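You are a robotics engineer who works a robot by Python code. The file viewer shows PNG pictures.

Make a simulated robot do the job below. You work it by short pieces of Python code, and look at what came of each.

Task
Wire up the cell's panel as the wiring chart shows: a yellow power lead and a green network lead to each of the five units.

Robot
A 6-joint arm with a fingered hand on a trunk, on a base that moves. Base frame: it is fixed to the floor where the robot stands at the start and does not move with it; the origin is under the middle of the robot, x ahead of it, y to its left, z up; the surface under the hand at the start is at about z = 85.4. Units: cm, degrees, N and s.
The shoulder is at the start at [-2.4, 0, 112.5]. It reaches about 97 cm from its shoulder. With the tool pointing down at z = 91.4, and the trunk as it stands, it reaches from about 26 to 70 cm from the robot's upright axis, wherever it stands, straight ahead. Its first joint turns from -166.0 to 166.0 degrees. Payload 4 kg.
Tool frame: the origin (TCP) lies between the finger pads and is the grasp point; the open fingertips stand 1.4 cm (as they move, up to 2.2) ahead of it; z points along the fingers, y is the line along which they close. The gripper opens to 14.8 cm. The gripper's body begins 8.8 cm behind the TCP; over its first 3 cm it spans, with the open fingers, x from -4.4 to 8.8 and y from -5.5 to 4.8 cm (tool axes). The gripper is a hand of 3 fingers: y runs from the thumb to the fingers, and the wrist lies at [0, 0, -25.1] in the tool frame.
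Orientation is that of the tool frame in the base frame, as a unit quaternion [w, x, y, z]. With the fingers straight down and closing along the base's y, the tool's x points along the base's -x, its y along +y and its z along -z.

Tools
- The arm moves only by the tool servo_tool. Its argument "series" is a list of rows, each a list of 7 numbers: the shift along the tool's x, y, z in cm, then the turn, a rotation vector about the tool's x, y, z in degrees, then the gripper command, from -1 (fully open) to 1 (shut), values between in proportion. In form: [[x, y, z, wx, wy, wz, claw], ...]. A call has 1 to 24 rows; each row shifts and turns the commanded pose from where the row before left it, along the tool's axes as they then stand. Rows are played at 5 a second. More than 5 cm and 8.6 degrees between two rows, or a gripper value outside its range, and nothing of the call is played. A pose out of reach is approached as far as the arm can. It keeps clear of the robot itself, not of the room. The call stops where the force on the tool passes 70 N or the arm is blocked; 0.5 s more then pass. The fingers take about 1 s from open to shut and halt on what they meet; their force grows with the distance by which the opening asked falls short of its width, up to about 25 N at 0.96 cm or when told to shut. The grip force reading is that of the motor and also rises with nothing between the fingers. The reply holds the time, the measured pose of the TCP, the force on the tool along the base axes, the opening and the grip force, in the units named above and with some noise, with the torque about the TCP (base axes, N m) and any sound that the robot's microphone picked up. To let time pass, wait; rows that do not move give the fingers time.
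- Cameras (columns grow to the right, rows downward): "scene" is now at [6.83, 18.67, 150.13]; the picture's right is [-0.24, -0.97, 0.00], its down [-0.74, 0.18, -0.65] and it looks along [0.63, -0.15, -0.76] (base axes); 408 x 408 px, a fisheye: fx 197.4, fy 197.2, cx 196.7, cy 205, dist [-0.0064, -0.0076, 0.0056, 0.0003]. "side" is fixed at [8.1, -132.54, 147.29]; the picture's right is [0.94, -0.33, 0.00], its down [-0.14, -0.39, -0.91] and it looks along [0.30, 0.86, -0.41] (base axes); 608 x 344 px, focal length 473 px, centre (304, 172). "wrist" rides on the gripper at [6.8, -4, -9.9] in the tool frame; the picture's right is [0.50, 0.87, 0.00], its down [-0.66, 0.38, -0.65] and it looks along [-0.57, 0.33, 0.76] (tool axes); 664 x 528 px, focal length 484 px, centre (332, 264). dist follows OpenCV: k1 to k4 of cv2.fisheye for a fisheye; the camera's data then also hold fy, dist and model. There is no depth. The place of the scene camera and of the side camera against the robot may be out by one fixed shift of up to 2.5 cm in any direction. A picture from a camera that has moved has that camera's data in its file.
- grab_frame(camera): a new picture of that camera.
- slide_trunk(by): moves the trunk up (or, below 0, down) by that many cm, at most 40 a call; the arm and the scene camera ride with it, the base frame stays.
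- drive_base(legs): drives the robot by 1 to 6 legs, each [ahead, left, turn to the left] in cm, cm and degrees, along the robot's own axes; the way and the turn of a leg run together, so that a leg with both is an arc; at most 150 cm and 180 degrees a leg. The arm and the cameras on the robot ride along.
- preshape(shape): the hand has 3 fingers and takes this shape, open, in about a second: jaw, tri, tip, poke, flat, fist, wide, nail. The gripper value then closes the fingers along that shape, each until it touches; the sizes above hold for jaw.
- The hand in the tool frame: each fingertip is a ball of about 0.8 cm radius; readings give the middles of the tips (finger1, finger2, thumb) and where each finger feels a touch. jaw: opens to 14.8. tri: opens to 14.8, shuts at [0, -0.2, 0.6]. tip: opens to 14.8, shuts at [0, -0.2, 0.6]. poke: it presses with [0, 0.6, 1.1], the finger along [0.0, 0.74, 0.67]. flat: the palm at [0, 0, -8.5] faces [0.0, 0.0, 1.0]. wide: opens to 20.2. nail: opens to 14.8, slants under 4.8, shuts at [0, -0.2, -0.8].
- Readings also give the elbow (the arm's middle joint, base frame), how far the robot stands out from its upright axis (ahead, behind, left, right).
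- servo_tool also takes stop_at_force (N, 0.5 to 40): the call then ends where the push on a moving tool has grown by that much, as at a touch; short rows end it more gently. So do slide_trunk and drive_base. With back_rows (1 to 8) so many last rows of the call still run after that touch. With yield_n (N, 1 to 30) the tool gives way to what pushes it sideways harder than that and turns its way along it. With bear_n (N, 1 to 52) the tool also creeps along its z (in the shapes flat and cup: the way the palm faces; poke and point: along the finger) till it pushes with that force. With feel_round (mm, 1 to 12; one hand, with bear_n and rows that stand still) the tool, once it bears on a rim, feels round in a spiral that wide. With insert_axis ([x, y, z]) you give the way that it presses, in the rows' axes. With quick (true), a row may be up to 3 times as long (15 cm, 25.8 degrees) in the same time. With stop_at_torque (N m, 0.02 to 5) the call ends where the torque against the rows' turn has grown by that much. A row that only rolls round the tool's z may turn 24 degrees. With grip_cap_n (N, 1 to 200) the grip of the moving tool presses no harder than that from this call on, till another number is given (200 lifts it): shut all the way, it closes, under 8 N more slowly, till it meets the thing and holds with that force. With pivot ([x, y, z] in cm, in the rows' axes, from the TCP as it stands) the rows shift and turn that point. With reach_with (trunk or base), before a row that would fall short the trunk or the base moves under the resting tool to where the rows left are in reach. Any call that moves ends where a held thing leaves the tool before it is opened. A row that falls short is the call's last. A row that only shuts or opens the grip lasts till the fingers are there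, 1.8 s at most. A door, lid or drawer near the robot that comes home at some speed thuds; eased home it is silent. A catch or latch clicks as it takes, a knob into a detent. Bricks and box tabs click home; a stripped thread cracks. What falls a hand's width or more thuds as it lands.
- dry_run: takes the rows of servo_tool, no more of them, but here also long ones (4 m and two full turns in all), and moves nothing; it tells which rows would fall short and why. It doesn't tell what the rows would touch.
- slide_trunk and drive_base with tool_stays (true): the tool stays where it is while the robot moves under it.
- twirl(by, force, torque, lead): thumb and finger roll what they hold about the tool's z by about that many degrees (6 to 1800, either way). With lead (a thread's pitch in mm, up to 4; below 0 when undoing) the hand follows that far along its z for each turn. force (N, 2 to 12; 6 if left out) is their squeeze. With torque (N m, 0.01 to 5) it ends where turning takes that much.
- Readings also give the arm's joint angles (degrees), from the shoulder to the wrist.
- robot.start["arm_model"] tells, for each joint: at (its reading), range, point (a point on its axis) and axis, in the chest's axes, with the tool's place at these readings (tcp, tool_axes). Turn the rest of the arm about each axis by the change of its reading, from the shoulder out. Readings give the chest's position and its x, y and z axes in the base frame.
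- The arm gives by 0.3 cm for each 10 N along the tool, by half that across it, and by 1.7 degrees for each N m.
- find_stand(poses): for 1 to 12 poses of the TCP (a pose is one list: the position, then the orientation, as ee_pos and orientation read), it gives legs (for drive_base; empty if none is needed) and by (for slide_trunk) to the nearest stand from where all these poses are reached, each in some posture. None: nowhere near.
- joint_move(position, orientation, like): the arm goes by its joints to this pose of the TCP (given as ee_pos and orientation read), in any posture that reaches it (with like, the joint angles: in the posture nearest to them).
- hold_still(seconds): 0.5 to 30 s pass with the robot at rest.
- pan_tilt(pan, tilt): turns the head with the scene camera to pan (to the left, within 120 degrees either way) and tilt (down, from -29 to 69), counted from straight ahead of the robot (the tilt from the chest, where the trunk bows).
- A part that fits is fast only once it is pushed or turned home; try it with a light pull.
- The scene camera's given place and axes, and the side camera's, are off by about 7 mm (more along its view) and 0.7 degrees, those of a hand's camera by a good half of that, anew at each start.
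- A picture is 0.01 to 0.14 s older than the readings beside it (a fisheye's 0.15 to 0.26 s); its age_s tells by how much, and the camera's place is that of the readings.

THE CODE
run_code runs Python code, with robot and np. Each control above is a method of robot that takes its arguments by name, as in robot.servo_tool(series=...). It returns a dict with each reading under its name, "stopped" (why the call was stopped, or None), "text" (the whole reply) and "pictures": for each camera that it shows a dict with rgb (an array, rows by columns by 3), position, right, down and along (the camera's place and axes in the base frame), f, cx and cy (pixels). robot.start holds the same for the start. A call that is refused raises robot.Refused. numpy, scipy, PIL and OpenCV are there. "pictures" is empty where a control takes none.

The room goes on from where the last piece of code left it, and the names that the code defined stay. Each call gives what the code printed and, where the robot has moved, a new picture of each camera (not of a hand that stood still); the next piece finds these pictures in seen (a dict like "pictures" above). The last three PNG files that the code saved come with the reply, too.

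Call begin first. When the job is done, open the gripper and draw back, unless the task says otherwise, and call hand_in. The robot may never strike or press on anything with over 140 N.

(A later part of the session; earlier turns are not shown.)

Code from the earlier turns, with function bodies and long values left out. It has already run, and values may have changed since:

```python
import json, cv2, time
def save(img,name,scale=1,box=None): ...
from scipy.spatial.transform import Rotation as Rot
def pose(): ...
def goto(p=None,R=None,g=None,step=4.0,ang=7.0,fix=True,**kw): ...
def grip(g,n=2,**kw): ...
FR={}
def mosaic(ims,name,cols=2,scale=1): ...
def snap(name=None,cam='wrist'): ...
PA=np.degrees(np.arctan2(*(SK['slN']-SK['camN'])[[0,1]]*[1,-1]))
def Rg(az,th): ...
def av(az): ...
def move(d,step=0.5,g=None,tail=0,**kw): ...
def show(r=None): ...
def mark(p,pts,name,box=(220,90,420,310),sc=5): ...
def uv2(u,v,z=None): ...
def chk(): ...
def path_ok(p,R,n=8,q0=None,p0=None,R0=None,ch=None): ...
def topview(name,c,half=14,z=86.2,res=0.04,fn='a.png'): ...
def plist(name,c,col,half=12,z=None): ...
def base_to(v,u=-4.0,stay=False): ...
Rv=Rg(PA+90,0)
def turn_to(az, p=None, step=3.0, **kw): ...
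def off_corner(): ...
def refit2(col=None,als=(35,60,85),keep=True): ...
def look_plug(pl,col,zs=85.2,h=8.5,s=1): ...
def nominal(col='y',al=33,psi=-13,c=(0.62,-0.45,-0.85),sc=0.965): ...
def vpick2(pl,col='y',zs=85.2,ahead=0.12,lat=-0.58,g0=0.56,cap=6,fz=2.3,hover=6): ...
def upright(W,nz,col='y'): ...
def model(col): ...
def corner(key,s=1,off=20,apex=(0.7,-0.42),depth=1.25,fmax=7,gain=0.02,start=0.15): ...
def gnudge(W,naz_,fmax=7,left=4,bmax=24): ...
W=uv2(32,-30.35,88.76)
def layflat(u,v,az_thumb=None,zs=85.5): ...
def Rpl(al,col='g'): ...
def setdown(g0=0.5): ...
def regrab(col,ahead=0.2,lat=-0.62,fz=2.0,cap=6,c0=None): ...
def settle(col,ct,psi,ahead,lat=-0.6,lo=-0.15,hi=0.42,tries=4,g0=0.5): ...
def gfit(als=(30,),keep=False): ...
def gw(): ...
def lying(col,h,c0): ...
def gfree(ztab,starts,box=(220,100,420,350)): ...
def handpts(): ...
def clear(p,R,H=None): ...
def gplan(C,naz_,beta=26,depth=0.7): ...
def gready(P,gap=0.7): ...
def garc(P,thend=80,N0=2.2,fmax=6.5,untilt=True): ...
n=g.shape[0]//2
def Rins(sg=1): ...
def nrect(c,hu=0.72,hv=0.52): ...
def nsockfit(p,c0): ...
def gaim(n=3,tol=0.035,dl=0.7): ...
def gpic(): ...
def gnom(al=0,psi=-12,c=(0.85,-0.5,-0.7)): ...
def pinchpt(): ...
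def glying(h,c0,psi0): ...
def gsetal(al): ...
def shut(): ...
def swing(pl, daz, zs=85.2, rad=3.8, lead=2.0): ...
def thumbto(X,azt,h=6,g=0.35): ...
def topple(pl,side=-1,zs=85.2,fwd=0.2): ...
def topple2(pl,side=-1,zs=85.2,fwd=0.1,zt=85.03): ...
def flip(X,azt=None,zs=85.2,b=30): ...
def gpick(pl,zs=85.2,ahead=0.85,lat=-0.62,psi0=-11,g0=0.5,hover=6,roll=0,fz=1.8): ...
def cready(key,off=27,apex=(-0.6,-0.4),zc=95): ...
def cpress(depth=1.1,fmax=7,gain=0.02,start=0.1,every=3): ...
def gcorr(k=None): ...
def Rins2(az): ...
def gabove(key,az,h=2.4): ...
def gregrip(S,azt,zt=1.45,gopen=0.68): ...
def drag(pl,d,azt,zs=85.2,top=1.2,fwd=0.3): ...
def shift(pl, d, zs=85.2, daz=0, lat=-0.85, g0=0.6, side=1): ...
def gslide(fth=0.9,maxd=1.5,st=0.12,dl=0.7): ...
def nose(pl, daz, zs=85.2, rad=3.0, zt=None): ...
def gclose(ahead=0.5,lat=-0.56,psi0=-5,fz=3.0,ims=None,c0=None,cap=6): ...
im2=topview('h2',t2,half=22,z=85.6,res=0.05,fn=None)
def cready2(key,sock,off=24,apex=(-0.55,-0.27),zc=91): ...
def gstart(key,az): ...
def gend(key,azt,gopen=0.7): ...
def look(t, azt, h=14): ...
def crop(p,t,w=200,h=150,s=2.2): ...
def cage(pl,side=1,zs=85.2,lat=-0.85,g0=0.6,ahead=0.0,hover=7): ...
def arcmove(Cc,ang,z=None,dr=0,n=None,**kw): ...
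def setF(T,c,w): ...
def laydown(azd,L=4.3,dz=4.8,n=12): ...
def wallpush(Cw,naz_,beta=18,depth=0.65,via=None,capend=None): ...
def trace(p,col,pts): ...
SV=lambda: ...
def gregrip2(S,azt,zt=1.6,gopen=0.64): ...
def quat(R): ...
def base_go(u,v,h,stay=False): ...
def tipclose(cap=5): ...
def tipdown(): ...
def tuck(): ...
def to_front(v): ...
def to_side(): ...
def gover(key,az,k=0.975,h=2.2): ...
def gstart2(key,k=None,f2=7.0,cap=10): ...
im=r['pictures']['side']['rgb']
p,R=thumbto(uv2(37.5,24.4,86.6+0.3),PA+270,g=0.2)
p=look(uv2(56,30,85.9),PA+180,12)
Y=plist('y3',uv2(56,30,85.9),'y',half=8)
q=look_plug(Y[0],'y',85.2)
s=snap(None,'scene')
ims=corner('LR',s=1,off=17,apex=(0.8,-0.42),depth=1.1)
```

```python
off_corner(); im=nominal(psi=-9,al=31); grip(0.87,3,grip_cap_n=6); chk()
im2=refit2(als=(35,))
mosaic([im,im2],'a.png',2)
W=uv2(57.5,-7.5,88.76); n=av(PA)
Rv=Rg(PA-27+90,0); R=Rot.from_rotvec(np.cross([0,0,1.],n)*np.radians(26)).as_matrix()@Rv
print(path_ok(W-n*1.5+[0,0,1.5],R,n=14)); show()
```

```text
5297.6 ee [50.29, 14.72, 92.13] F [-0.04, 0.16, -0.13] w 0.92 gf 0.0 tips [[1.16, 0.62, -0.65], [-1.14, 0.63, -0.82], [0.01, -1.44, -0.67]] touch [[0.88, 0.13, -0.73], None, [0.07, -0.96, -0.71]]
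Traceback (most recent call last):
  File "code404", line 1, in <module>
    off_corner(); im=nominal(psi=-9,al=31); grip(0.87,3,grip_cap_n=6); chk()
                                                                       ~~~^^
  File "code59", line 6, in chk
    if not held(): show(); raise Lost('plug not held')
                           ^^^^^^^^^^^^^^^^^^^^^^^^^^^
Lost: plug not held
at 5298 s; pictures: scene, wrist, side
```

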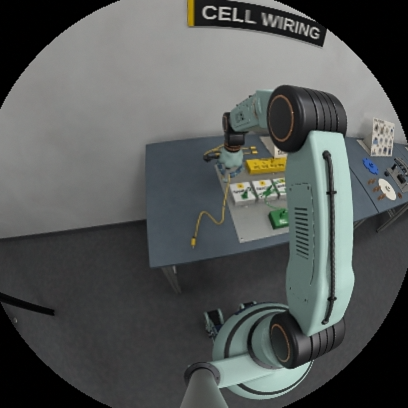

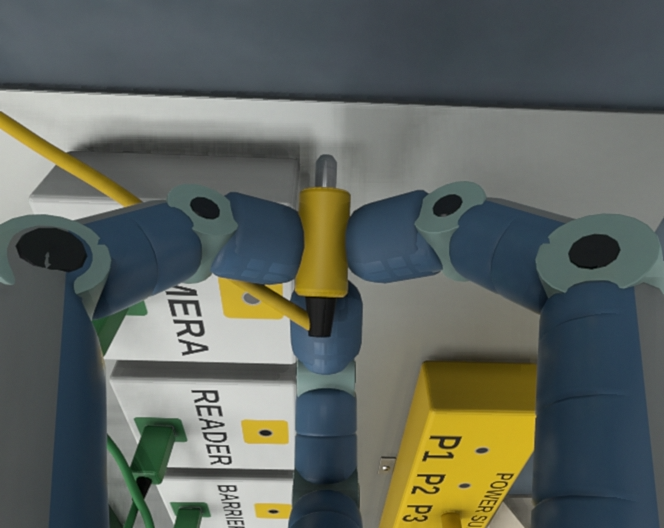

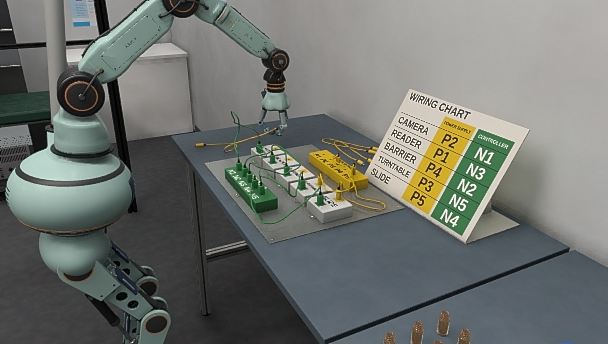

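```python
grip(0.92,3,grip_cap_n=6); show()
im2=refit2(als=(35,))
mosaic([im2],'a.png',2)
W=uv2(57.5,-7.5,88.76); n=av(PA)
Rv=Rg(PA-27+90,0); R=Rot.from_rotvec(np.cross([0,0,1.],n)*np.radians(26)).as_matrix()@Rv
print(path_ok(W-n*1.5+[0,0,1.5],R,n=14)); show()
```

```text
5299.1 ee [50.29, 14.72, 92.13] F [0.24, -0.06, -0.11] w 0.96 gf 4.6 tips [[1.08, 0.68, -0.8], [-0.97, 0.48, -0.89], [-0.02, -1.31, -0.86]] touch [[0.92, 0.21, -0.73], [-0.42, 0.24, -1.14], [0.25, -0.93, -0.6]]
alpha 49 psi -24 rms 0.22 k 0.988 T [ 2.01 -1.    0.98] c [ 0.68 -0.41 -0.67] gcen [ 0.12 -0.09]
(-1, array([ 9.85, 66.54,  0.  , 31.37, -5.85, 94.8 , 87.94]), 999)
5299.1 ee [50.29, 14.72, 92.13] F [0.24, -0.06, -0.11] w 0.96 gf 4.6 tips [[1.08, 0.68, -0.8], [-0.97, 0.48, -0.89], [-0.02, -1.31, -0.86]] touch [[0.92, 0.21, -0.73], [-0.42, 0.24, -1.14], [0.25, -0.93, -0.6]]
at 5299 s; pictures: scene, wrist, side, a.png
```

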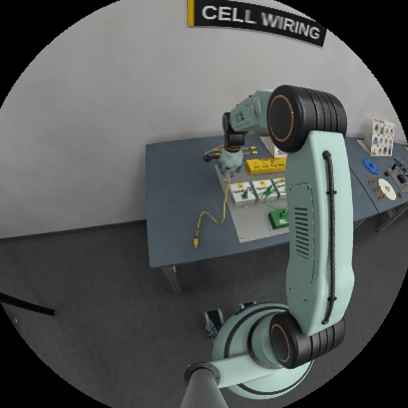

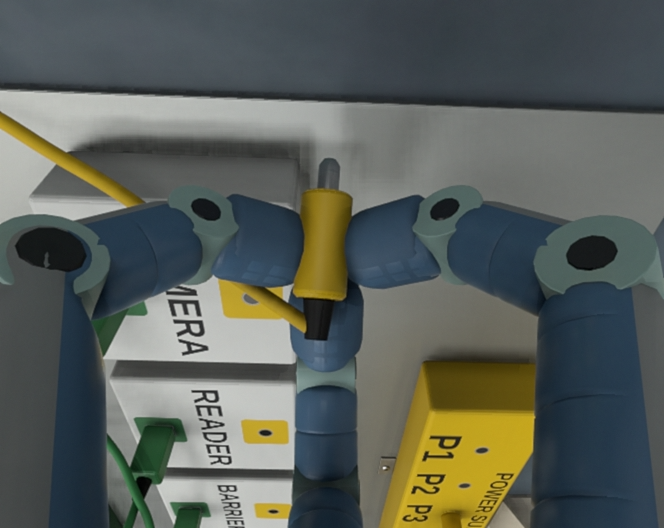

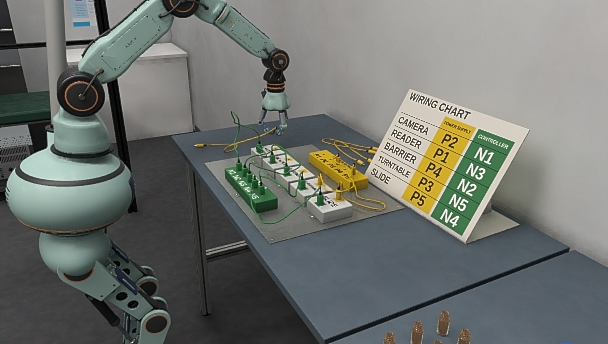

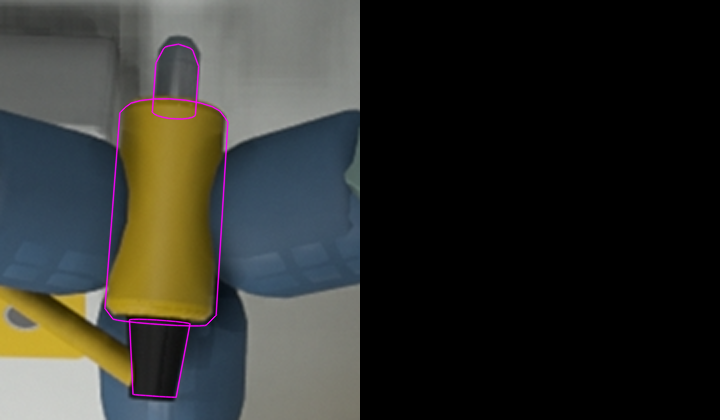

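```python
move([0,0,1.5],0.8); base_to(-2,stay=True); chk()
R=Rot.from_rotvec(np.cross([0,0,1.],n)*np.radians(12)).as_matrix()@Rg(PA+66,0)
print(path_ok(W-n*1.8+[0,0,1.2],R,n=14))
turn_to(PA+100,uv2(55,0,93.5),step=1.5); chk()
s=snap(None,'scene'); save(cv2.resize(s['rgb'][130:260,110:290],None,fx=5,fy=5,interpolation=cv2.INTER_CUBIC),'b.png'); save(refit2(),'a.png')
```

```text
base None [-4.31 -2.06] 7.2 [50.43, 14.46, 93.8]
(np.float64(39.36470323530321), array([  4.28,  55.42,   0.  ,  53.43,  -0.41,  75.64, 109.6 ]), np.float64(5.73561867577267))
goto err 0.3214919380149742 0.25027571504903035
alpha 48 psi -24 rms 0.21 k 0.978 T [ 2.03 -1.    0.94] c [ 0.7  -0.4  -0.67] gcen [ 0.12 -0.09]
at 5305 s; pictures: scene, wrist, side, b.png, a.png
```

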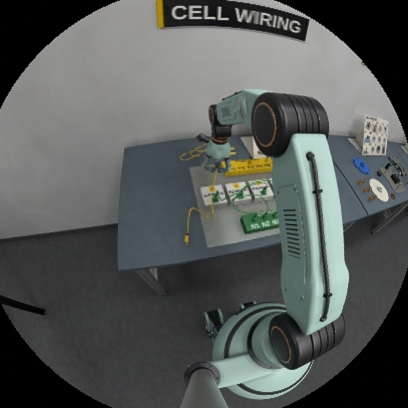

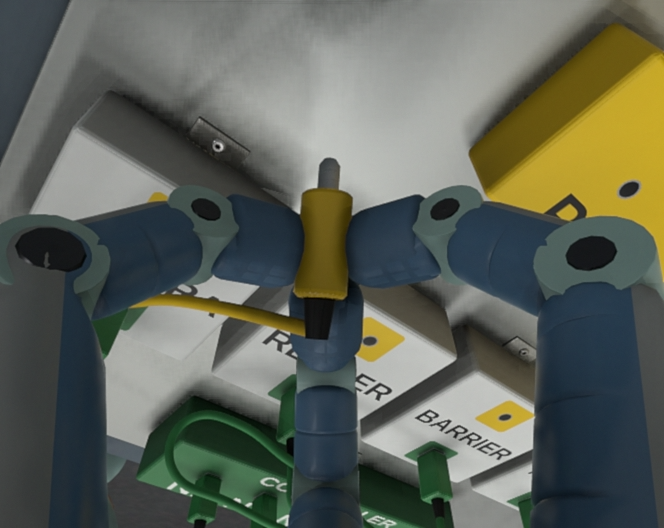

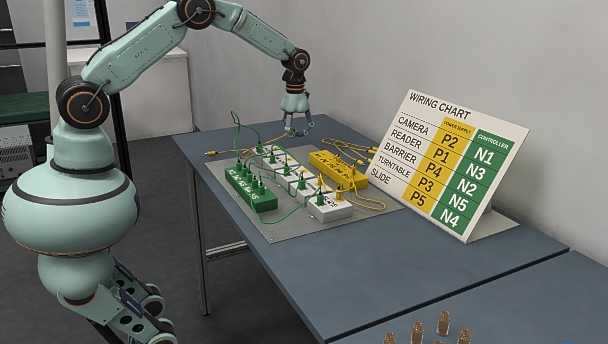

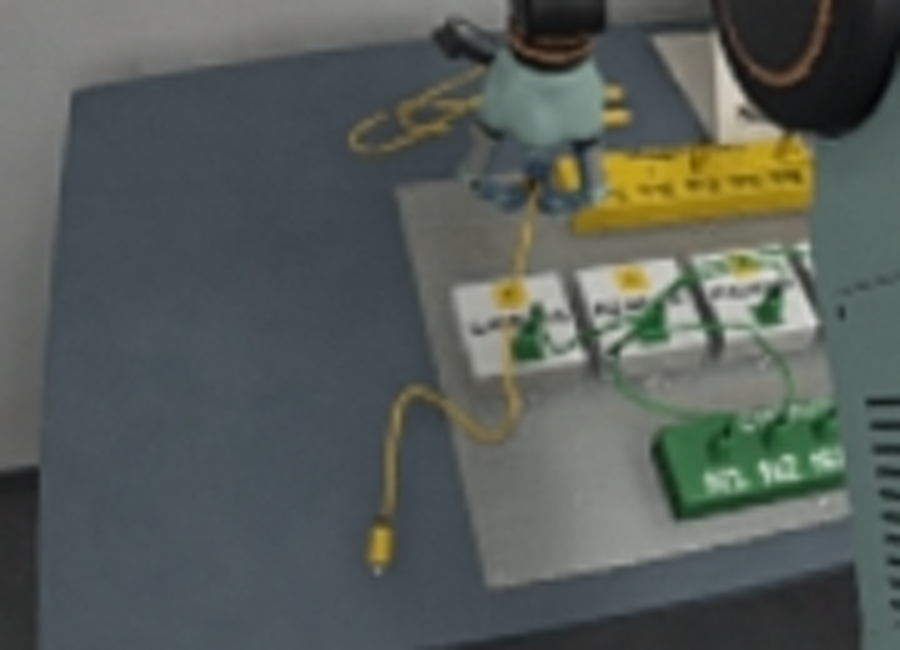

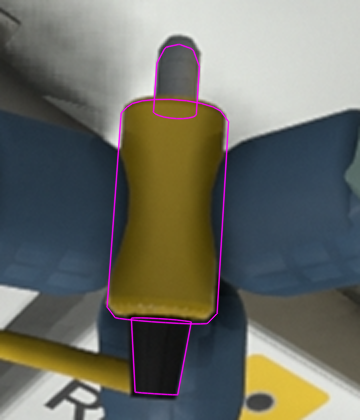

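```python
upright(W,PA)
```

```text
b 12 psi -24 h 0.59 pin below top 0.80 off 1.17
0.15:-0.7,0.1; 0.40:-0.1,0.3; 0.59:-0.5,0.2; 0.67:-0.7,0.2; 0.88:-1.6,0.1
5315.7 ee [56.07, 0.06, 89.31] F [-1.13, -0.05, -0.18] w 0.91 gf 4.4 tips [[1.08, 0.68, -0.8], [-0.78, 0.49, -1.07], [-0.02, -1.31, -0.86]] touch [[0.86, 0.13, -0.7], [-0.23, 0.14, -1.4], [0.3, -0.82, -0.57]]
alpha 49 psi -22 rms 0.22 k 0.960 T [ 2.09 -1.    0.86] c [ 0.8  -0.48 -0.77] gcen [ 0.22 -0.14]
b 11 psi -22 h 0.46 pin below top 0.80 off 1.55
0.20:-0.2,-0.3; 0.42:-0.2,-0.1; 0.52:-0.1,-0.1; 0.71:-0.3,-0.9; 0.88:-1.2,0.1; 1.00:-3.2,0.4; 1.01:-4.3,0.9; 1.34:-5.5,2.9; 1.47:-6.4,2.7; 1.36:-8.9,4.2
5331.0 ee [56.54, -0.21, 89.3] F [-8.77, 0.65, 4.33] w 0.78 gf 4.7 tips [[0.92, 0.71, -0.91], [-0.59, 0.29, -1.07], [0.01, -1.08, -0.93]] touch [[0.87, 0.15, -0.85], None, [0.36, -0.73, -0.29]]
STOPPED: stopped in row 7: the held thing left the tool; the commanded pose is now the measured one
5332.7 ee [55.7, -0.28, 89.26] F [-0.37, 0.5, -0.24] w 0.51 gf 0.1 tips [[0.83, 0.43, -0.76], [-0.92, 0.53, -0.76], [-0.04, -1.12, -0.78]] touch None
Traceback (most recent call last):
  File "code407", line 1, in <module>
    upright(W,PA)
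    ~~~~~~~^^^^^^
  File "code157", line 8, in upright
    ims+=nudge(W,nz,left=13)[1:]
         ~~~~~^^^^^^^^^^^^^^
  File "code158", line 27, in nudge
    move(-n*1.3,0.3,tail=2); chk()
                             ~~~^^
  File "code59", line 6, in chk
    if not held(): show(); raise Lost('plug not held')
                           ^^^^^^^^^^^^^^^^^^^^^^^^^^^
Lost: plug not held
at 5333 s; pictures: scene, wrist, side, a.png
```

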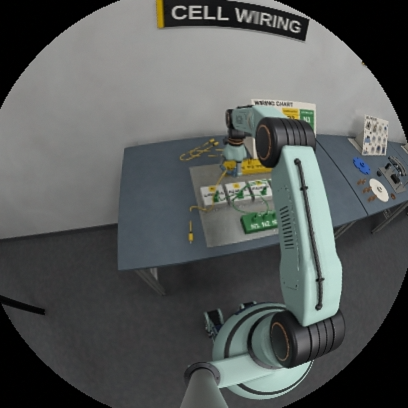

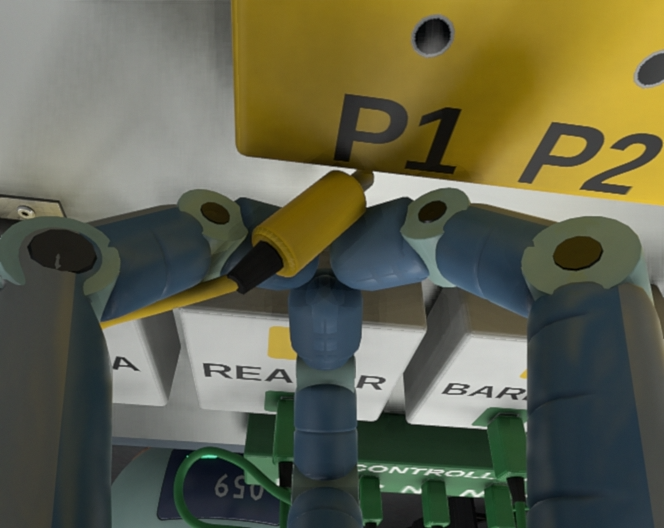

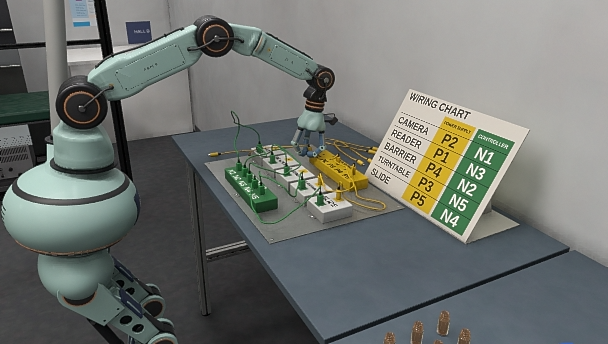

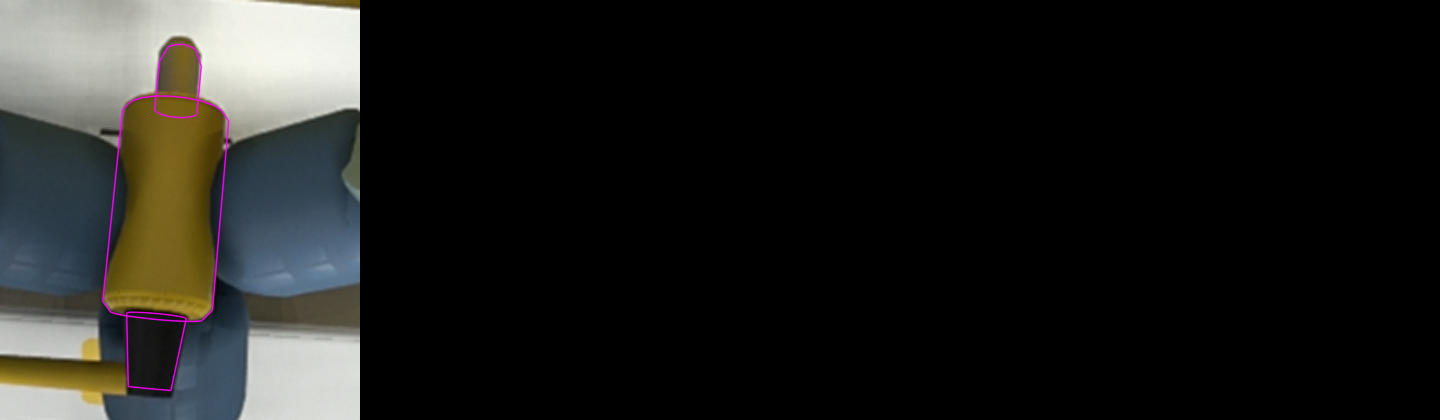

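```python
ims=[]
p0,R0=pose()
goto(p0+[0,0,1.5]-n*0.5,R0,step=0.3); ims.append(mark(snap(),[],None,(160,100,460,400),1.2))
goto(uv2(55.5,2,90.8),R0,step=0.5); ims.append(mark(snap(),[],None,(160,100,460,400),1.2))
goto(uv2(56,13,90.0),Rg(PA+68,0),step=0.5,ang=2); ims.append(mark(snap(),[],None,(160,100,460,400),1.2))
mosaic(ims,'a.png',3); show()
```

```text
goto err 0.3298269770785446 0.1619159048256349
5344.3 ee [53.88, 20.26, 89.97] F [0.7, 0.3, -0.5] w 0.51 gf 0.0 tips [[0.83, 0.43, -0.76], [-0.92, 0.53, -0.76], [-0.04, -1.12, -0.78]] touch None
at 5344 s; pictures: scene, wrist, side, a.png
```

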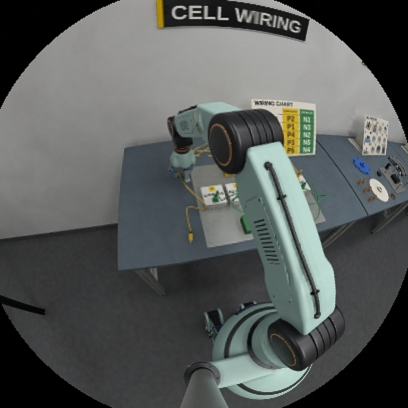

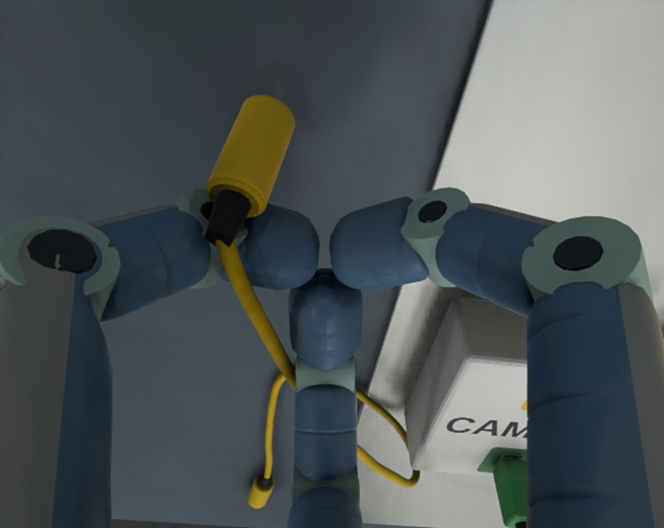

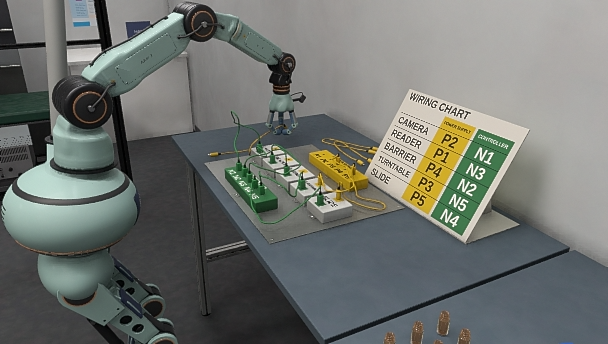

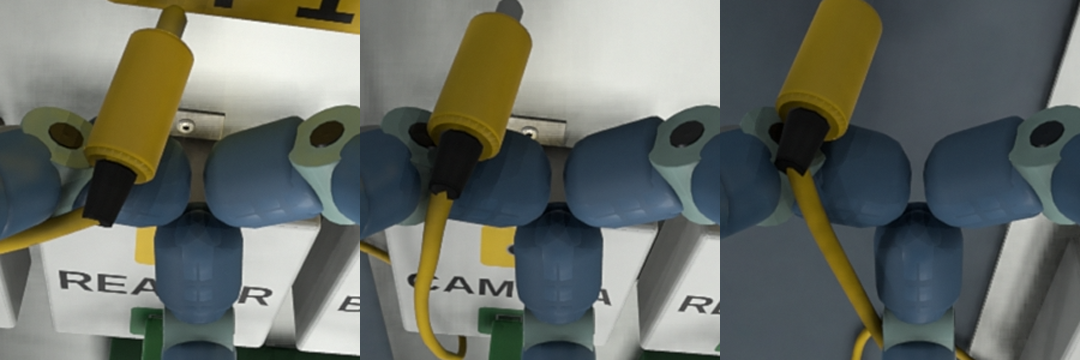

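```python
ims=[]; R0=Rg(PA+68,0)
base_to(10,stay=True)
goto(uv2(57,19,87.6),R0,step=0.5); ims.append(mark(snap(),[],None,(120,40,460,400),1.1))
goto(uv2(55.2,18.3,85.6),R0,step=0.3,stop_at_force=3); ims.append(mark(snap(),[],None,(120,40,460,400),1.1))
grip(0.7,2); grip(0.4,3); grip(0.1,3); ims.append(mark(snap(),[],None,(120,40,460,400),1.1))
mosaic(ims,'a.png',3); show()
```

```text
base None [-4.32 10.1 ] 7.7 [53.9, 20.08, 89.96]
5357.4 ee [52.27, 25.64, 86.09] F [0.66, 0.72, 11.12] w 6.65 gf 0.0 tips [[3.81, 2.13, 0.36], [-3.62, 2.13, 0.28], [-0.02, -4.08, 0.24]] touch [[3.66, 2.05, 1.25], [-3.7, 1.82, 1.18], None]
at 5357 s; pictures: scene, wrist, side, a.png
```

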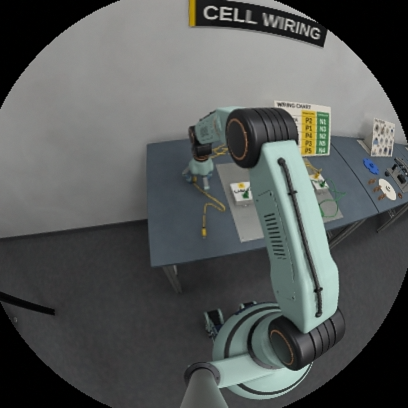

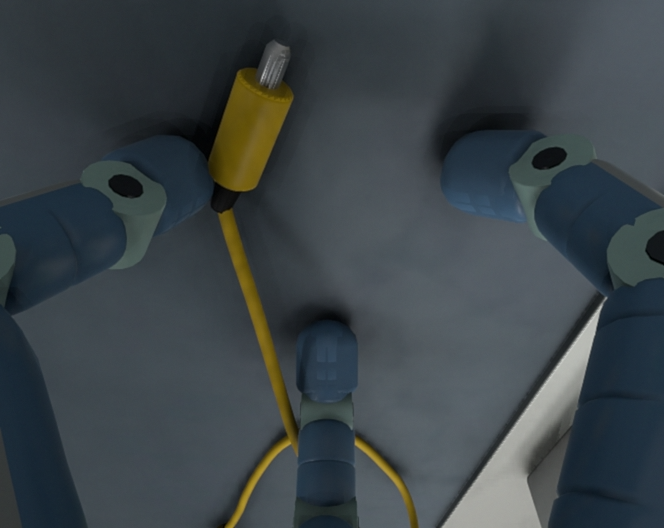

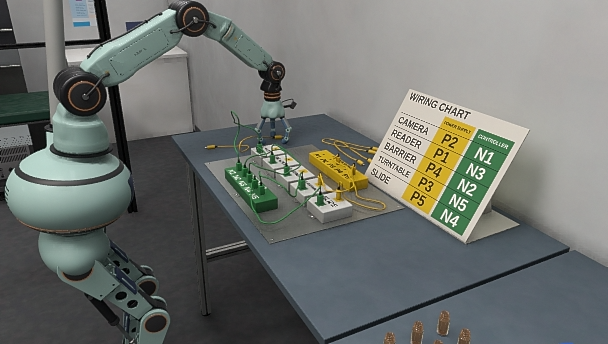

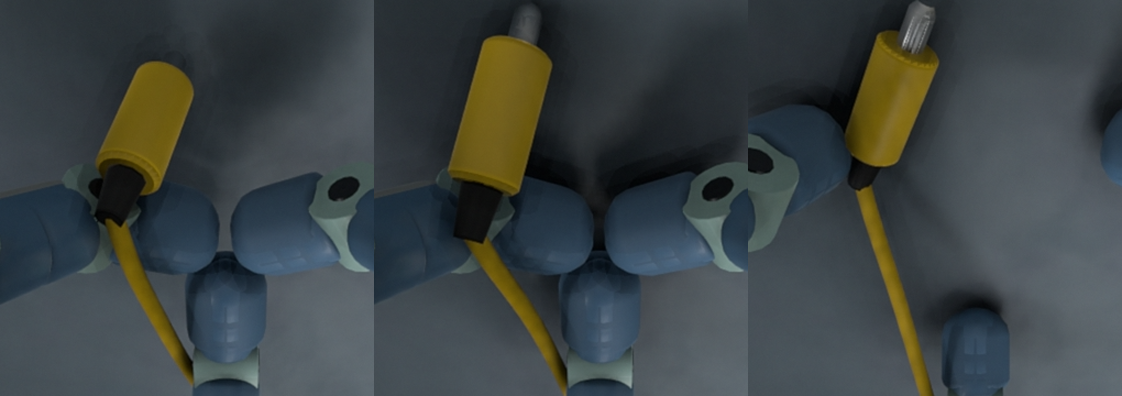

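```python
move([0,0,8],1.5,tail=1); grip(0.5,4)
p=look(uv2(52,20,85.9),PA+150,16); FR['y3']=p
Y=plist('y3',uv2(57,20,85.9),'y',half=8); topview('y3',uv2(46,18,85.9),half=18,z=85.6,res=0.05); show()
s=snap(None,'scene'); save(cv2.resize(s['rgb'][130:260,130:290],None,fx=5,fy=5,interpolation=cv2.INTER_CUBIC),'b.png')
```

```text
5364.3 ee [47.32, 35.61, 101.91] F [0.05, -0.22, 0.17] w 3.79 gf 0.2 tips [[2.31, 1.29, -0.78], [-2.27, 1.25, -0.8], [-0.01, -2.68, -0.81]] touch None
at 5364 s; pictures: scene, wrist, side, a.png, b.png
```

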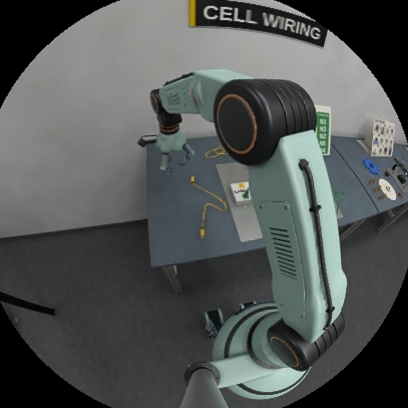

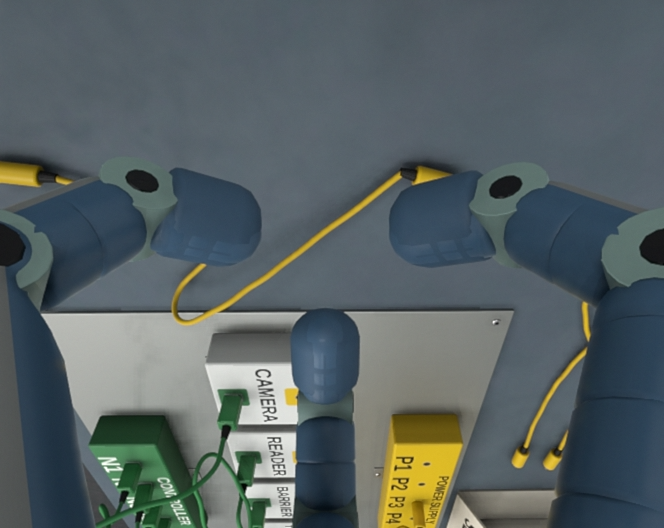

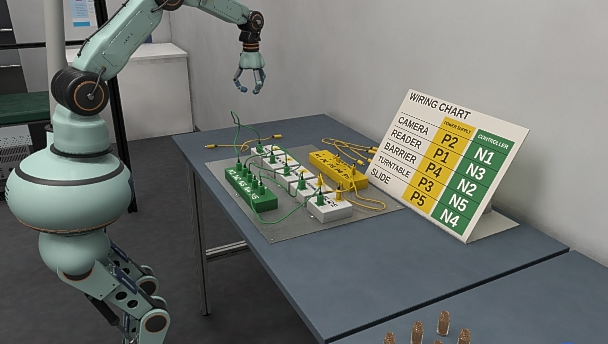

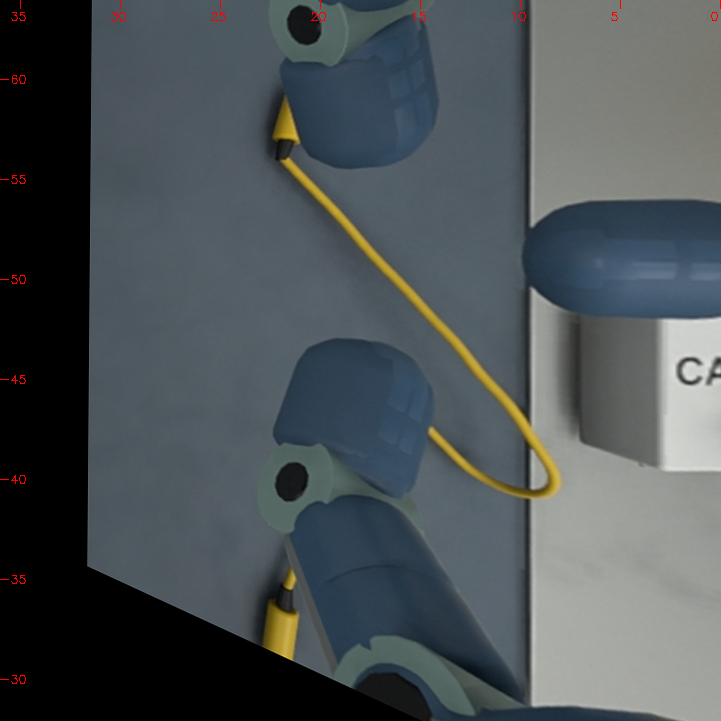

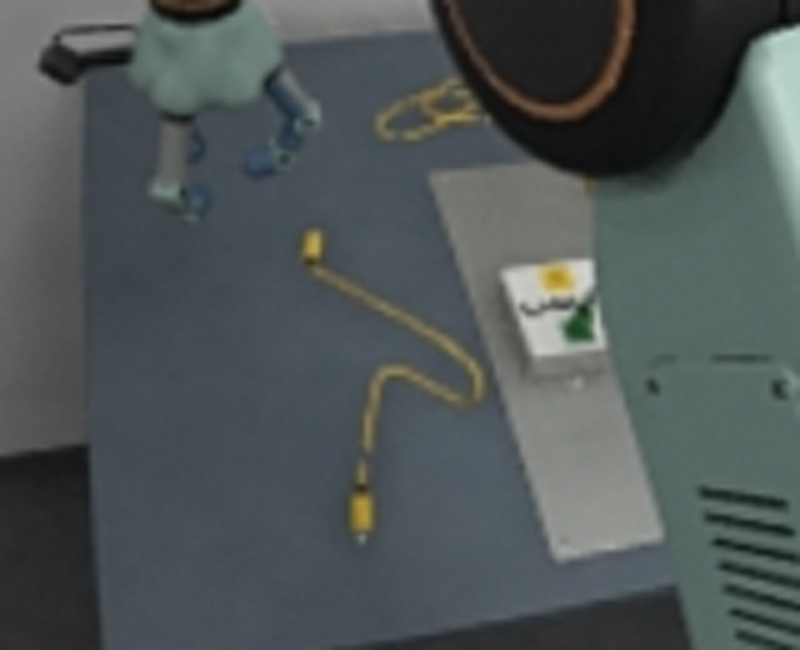

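```python
base_to(20)
B=dict(c=uv2(58.3,21.5,85.87),az=PA-8)
q=look_plug(B,'y',85.2)
im=nose(q,60)
B=dict(c=q['c']-1.9*av(q['az'])+1.9*av(q['az']+55),az=q['az']+55)
p=look(B['c'],B['az']+90,9); FR['y3']=p
Y=plist('y3',B['c'],'y',half=6); save(im,'a.png')
```

```text
base None [-3.68 19.11] 7.5 [46.43, 45.31, 101.84]
plug [58.21 21.42] az -7.4 2.79 1.37 moved [-0.08 -0.09]
goto err 0.3081058240454358 0.42169435327128213
touch True 84.99
  plug [57.96 23.28] az 43.4 2.87 1.39
at 5403 s; pictures: scene, wrist, side, a.png
```

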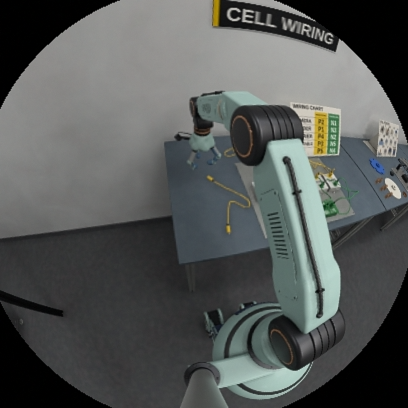

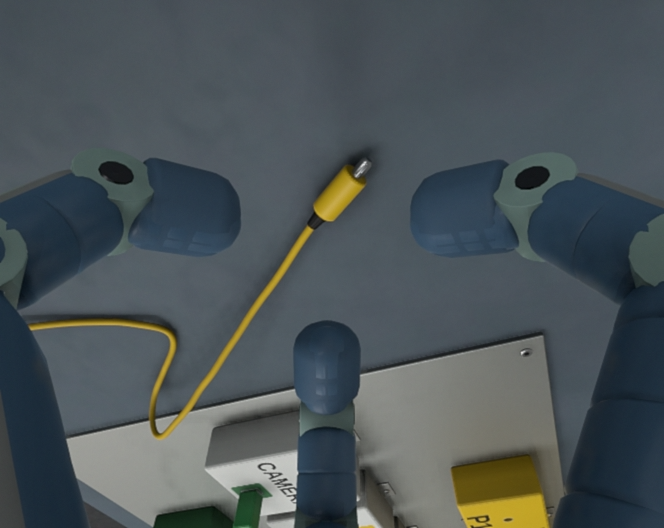

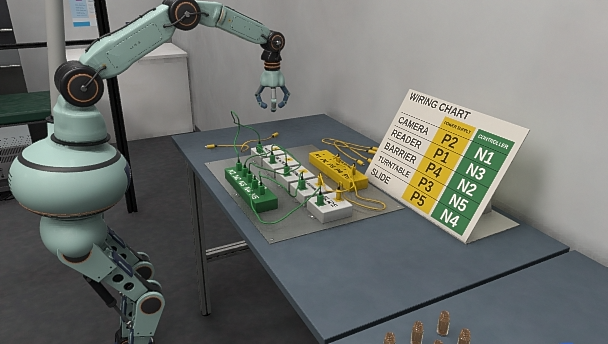

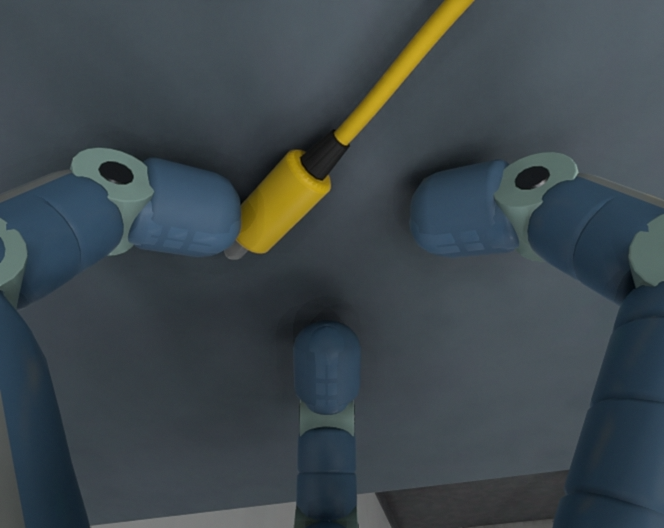

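```python
q=look_plug(Y[0],'y',85.2)
vpick2(q,'y',85.2,ahead=0.15,lat=-0.58,g0=0.56)
move([0,0,5],1.0); chk()
goto(uv2(57,14,92),Rg(PA+150,0),step=1.5); chk()
base_to(6,stay=True); chk()
goto(uv2(53,7.5,92),Rg(PA+152,0),step=1.0); chk()
s=snap(None,'scene'); save(cv2.resize(s['rgb'][130:260,130:290],None,fx=5,fy=5,interpolation=cv2.INTER_CUBIC),'b.png')
```

```text
plug [57.83 23.27] az 43.0 2.81 1.33 moved [-0.13 -0.03]
touch at 84.9 [[1.75, 0.76, -0.02], None, [0.03, -2.28, -0.02]]
lying c [ 0.45 -0.44 -0.44] psi 1.7 k 0.966 rms 0.20
lying c [ 0.2  -0.58 -0.44] psi 1.6 k 0.964 rms 0.19
5423.1 ee [54.57, 30.27, 84.97] F [-0.15, 0.0, 1.99] w 1.7 gf 4.4 tips [[1.24, 0.68, -1.03], [-1.18, 0.82, -0.94], [-0.01, -1.7, -0.89]] touch [[1.19, 0.13, -0.87], [-0.93, 0.22, -0.77], [0.09, -1.16, -0.71]]
5425.1 ee [54.57, 30.31, 85.55] F [-0.13, 0.27, -0.21] w 1.62 gf 4.8 tips [[1.24, 0.74, -0.91], [-1.32, 0.64, -0.87], [-0.01, -1.7, -0.89]] touch [[1.03, 0.02, -0.79], [-0.87, 0.33, -0.82], [0.02, -1.08, -0.71]]
lying c [ 0.34 -0.48 -0.74] psi -6.0 k 0.957 rms 0.26
base None [-3.94  6.12] 7.9 [54.68, 21.18, 91.95]
at 5434 s; pictures: scene, wrist, side, pick.png, b.png
```

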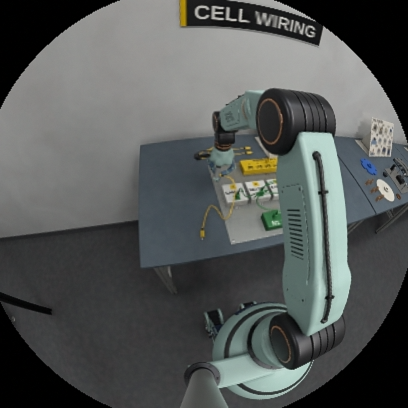

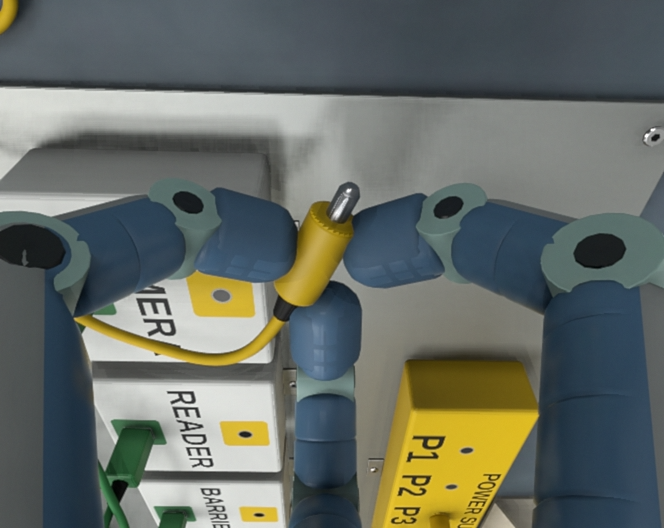

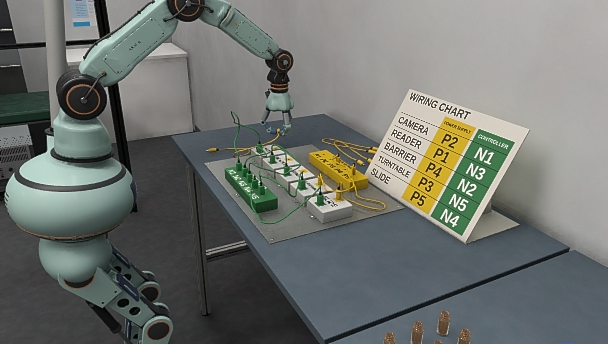

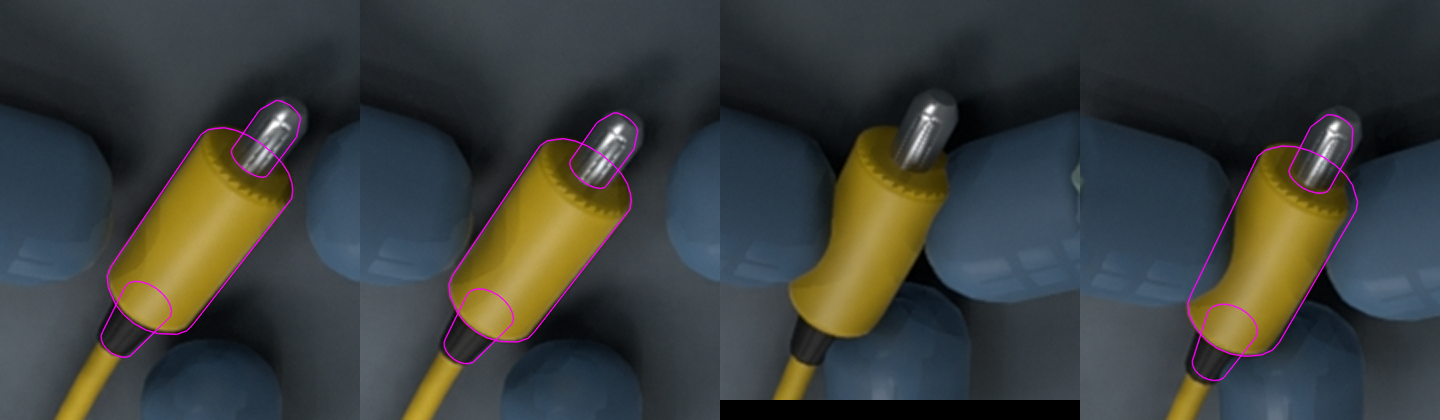

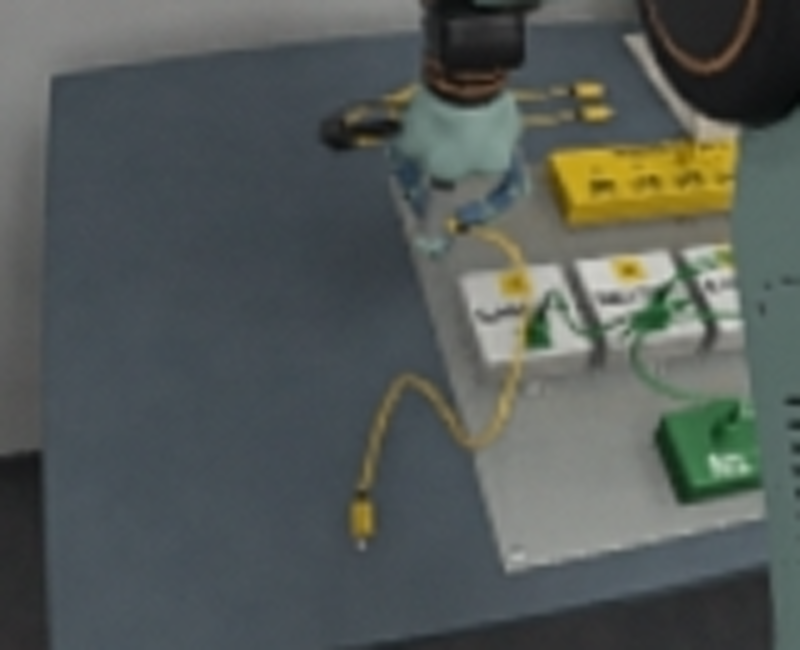

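```python
ims=corner('LR',s=1,off=20,apex=(0.8,-0.42),depth=1.1)
off_corner(); ims.append(nominal(psi=-9,al=35)); ims.append(refit2(als=(35,))); show(); mosaic(ims,'a.png',4)
```

```text
-0.03:[ 0.4  0.3 -0.3] -0.07:[ 0.4  0.2 -1.6] -0.13:[-0.7  0.6 -2.6] -0.24:[ 0.2  0.5 -3.6] -0.35:[ 0.3 -1.6 -5.7] -0.38:[ 0.3 -0.4 -5.5] -0.65:[ 1.1 -0.2 -3.6] -0.90:[ 0.5  0.1 -0.4] -0.88:[ 0.4  1.2 -0.8] -1.04:[ 1.   0.7 -0.6] -1.20:[ 1.1  1.5 -0.6]
[-0.68 -0.39 -1.2 ]
5449.1 ee [50.01, 14.08, 87.56] F [1.78, 0.58, 0.56] w 1.49 gf 6.2 tips [[1.29, 0.73, -0.88], [-1.12, 0.62, -0.95], [-0.07, -1.49, -1.03]] touch [[0.96, 0.17, -0.67], [-0.86, 0.13, -1.1], [0.28, -0.99, -1.0]]
alpha 46 psi -17 rms 0.25 k 1.008 T [ 2.04 -0.78  0.83] c [ 0.53 -0.33 -0.77] gcen [ 0.14 -0.15]
5451.9 ee [50.39, 14.84, 92.17] F [-0.23, -0.19, -0.37] w 1.36 gf 4.0 tips [[1.29, 0.73, -0.88], [-1.16, 0.5, -0.85], [-0.02, -1.59, -0.92]] touch [[0.99, 0.13, -0.69], [-0.56, 0.16, -1.04], [0.12, -0.93, -1.03]]
at 5452 s; pictures: scene, wrist, side, a.png
```

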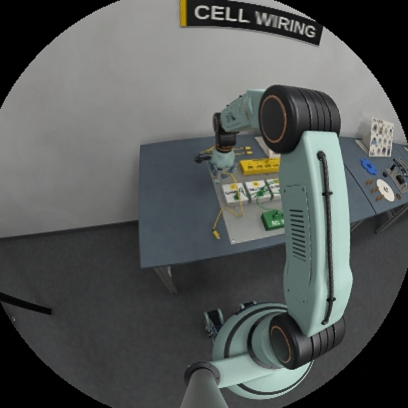

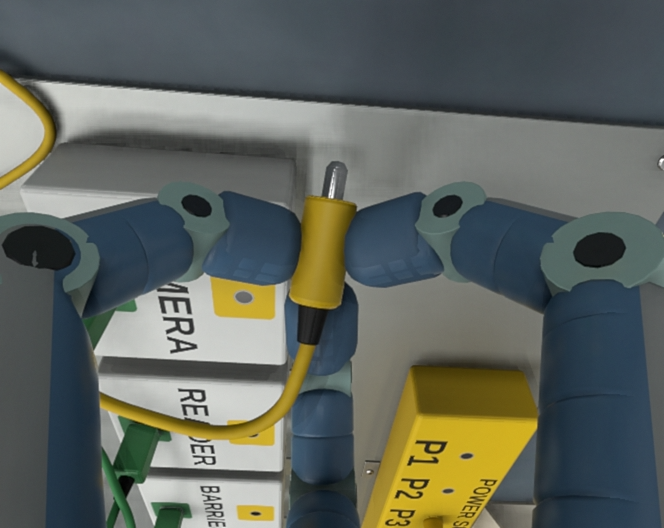

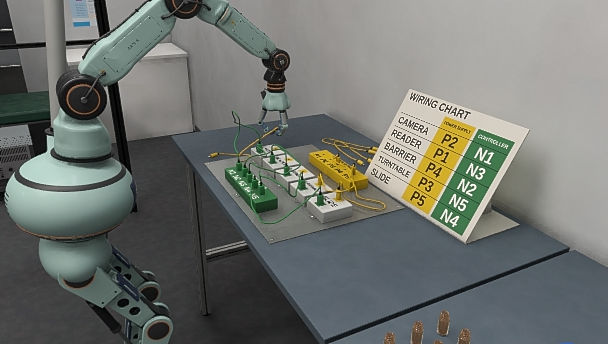

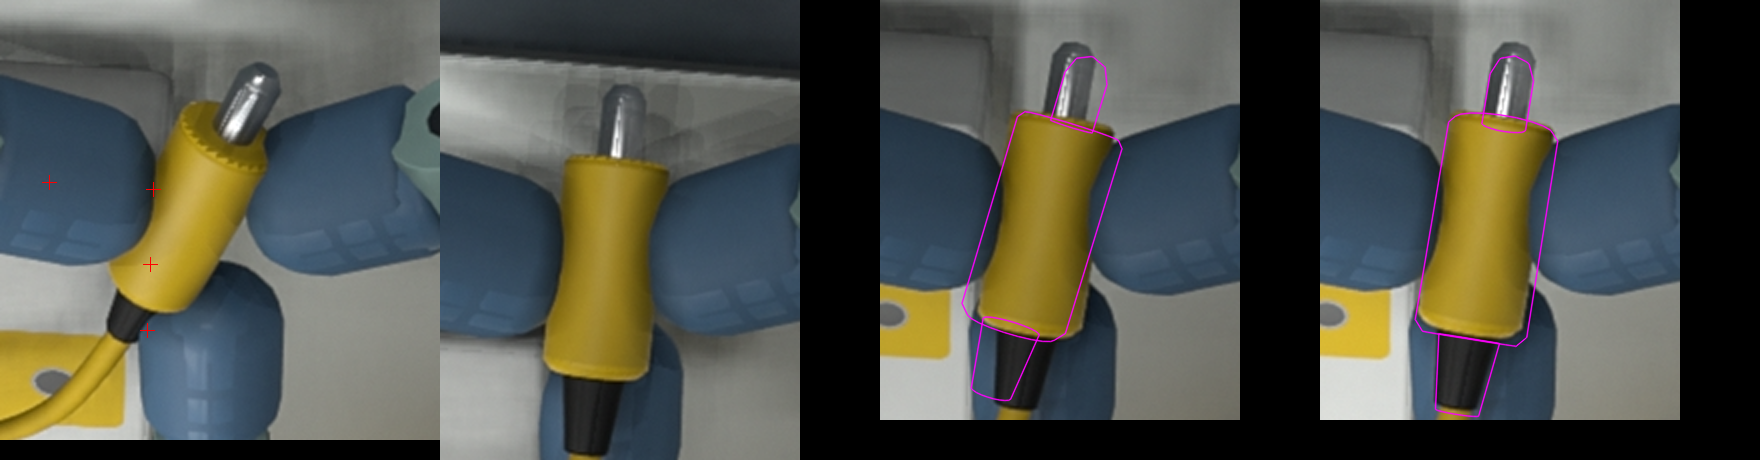

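```python
grip(0.87,3,grip_cap_n=6); show(); chk(); im0=refit2(als=(40,))
move([0,0,1.0],0.8); base_to(-2,stay=True); chk()
turn_to(PA+75,uv2(56.5,-7,93.0),step=1.5); chk(); im1=refit2(als=(40,)); show()
s=snap(None,'scene'); save(cv2.resize(s['rgb'][130:260,130:290],None,fx=5,fy=5,interpolation=cv2.INTER_CUBIC),'b.png'); mosaic([im0,im1],'a.png',2)
```

```text
5452.8 ee [50.39, 14.84, 92.17] F [-0.26, 0.03, -0.23] w 1.35 gf 3.6 tips [[1.29, 0.73, -0.88], [-1.13, 0.6, -0.83], [-0.02, -1.59, -0.92]] touch [[1.01, 0.19, -0.89], [-0.47, 0.26, -0.95], [0.16, -0.88, -1.0]]
alpha 46 psi -19 rms 0.25 k 1.010 T [ 2.02 -0.8   0.85] c [ 0.54 -0.29 -0.76] gcen [ 0.12 -0.14]
base None [-3.97 -2.35] 7.7 [50.4, 14.86, 93.24]
alpha 47 psi -20 rms 0.22 k 1.000 T [ 1.96 -0.82  0.89] c [ 0.53 -0.3  -0.74] gcen [ 0.13 -0.12]
5458.8 ee [57.05, 0.58, 92.92] F [-0.1, -0.6, 0.3] w 1.27 gf 4.7 tips [[1.24, 0.72, -0.79], [-1.07, 0.58, -0.86], [0.03, -1.51, -0.87]] touch [[0.92, 0.19, -0.77], [-0.52, 0.3, -1.09], [0.28, -0.9, -0.87]]
at 5459 s; pictures: scene, wrist, side, b.png, a.png
```

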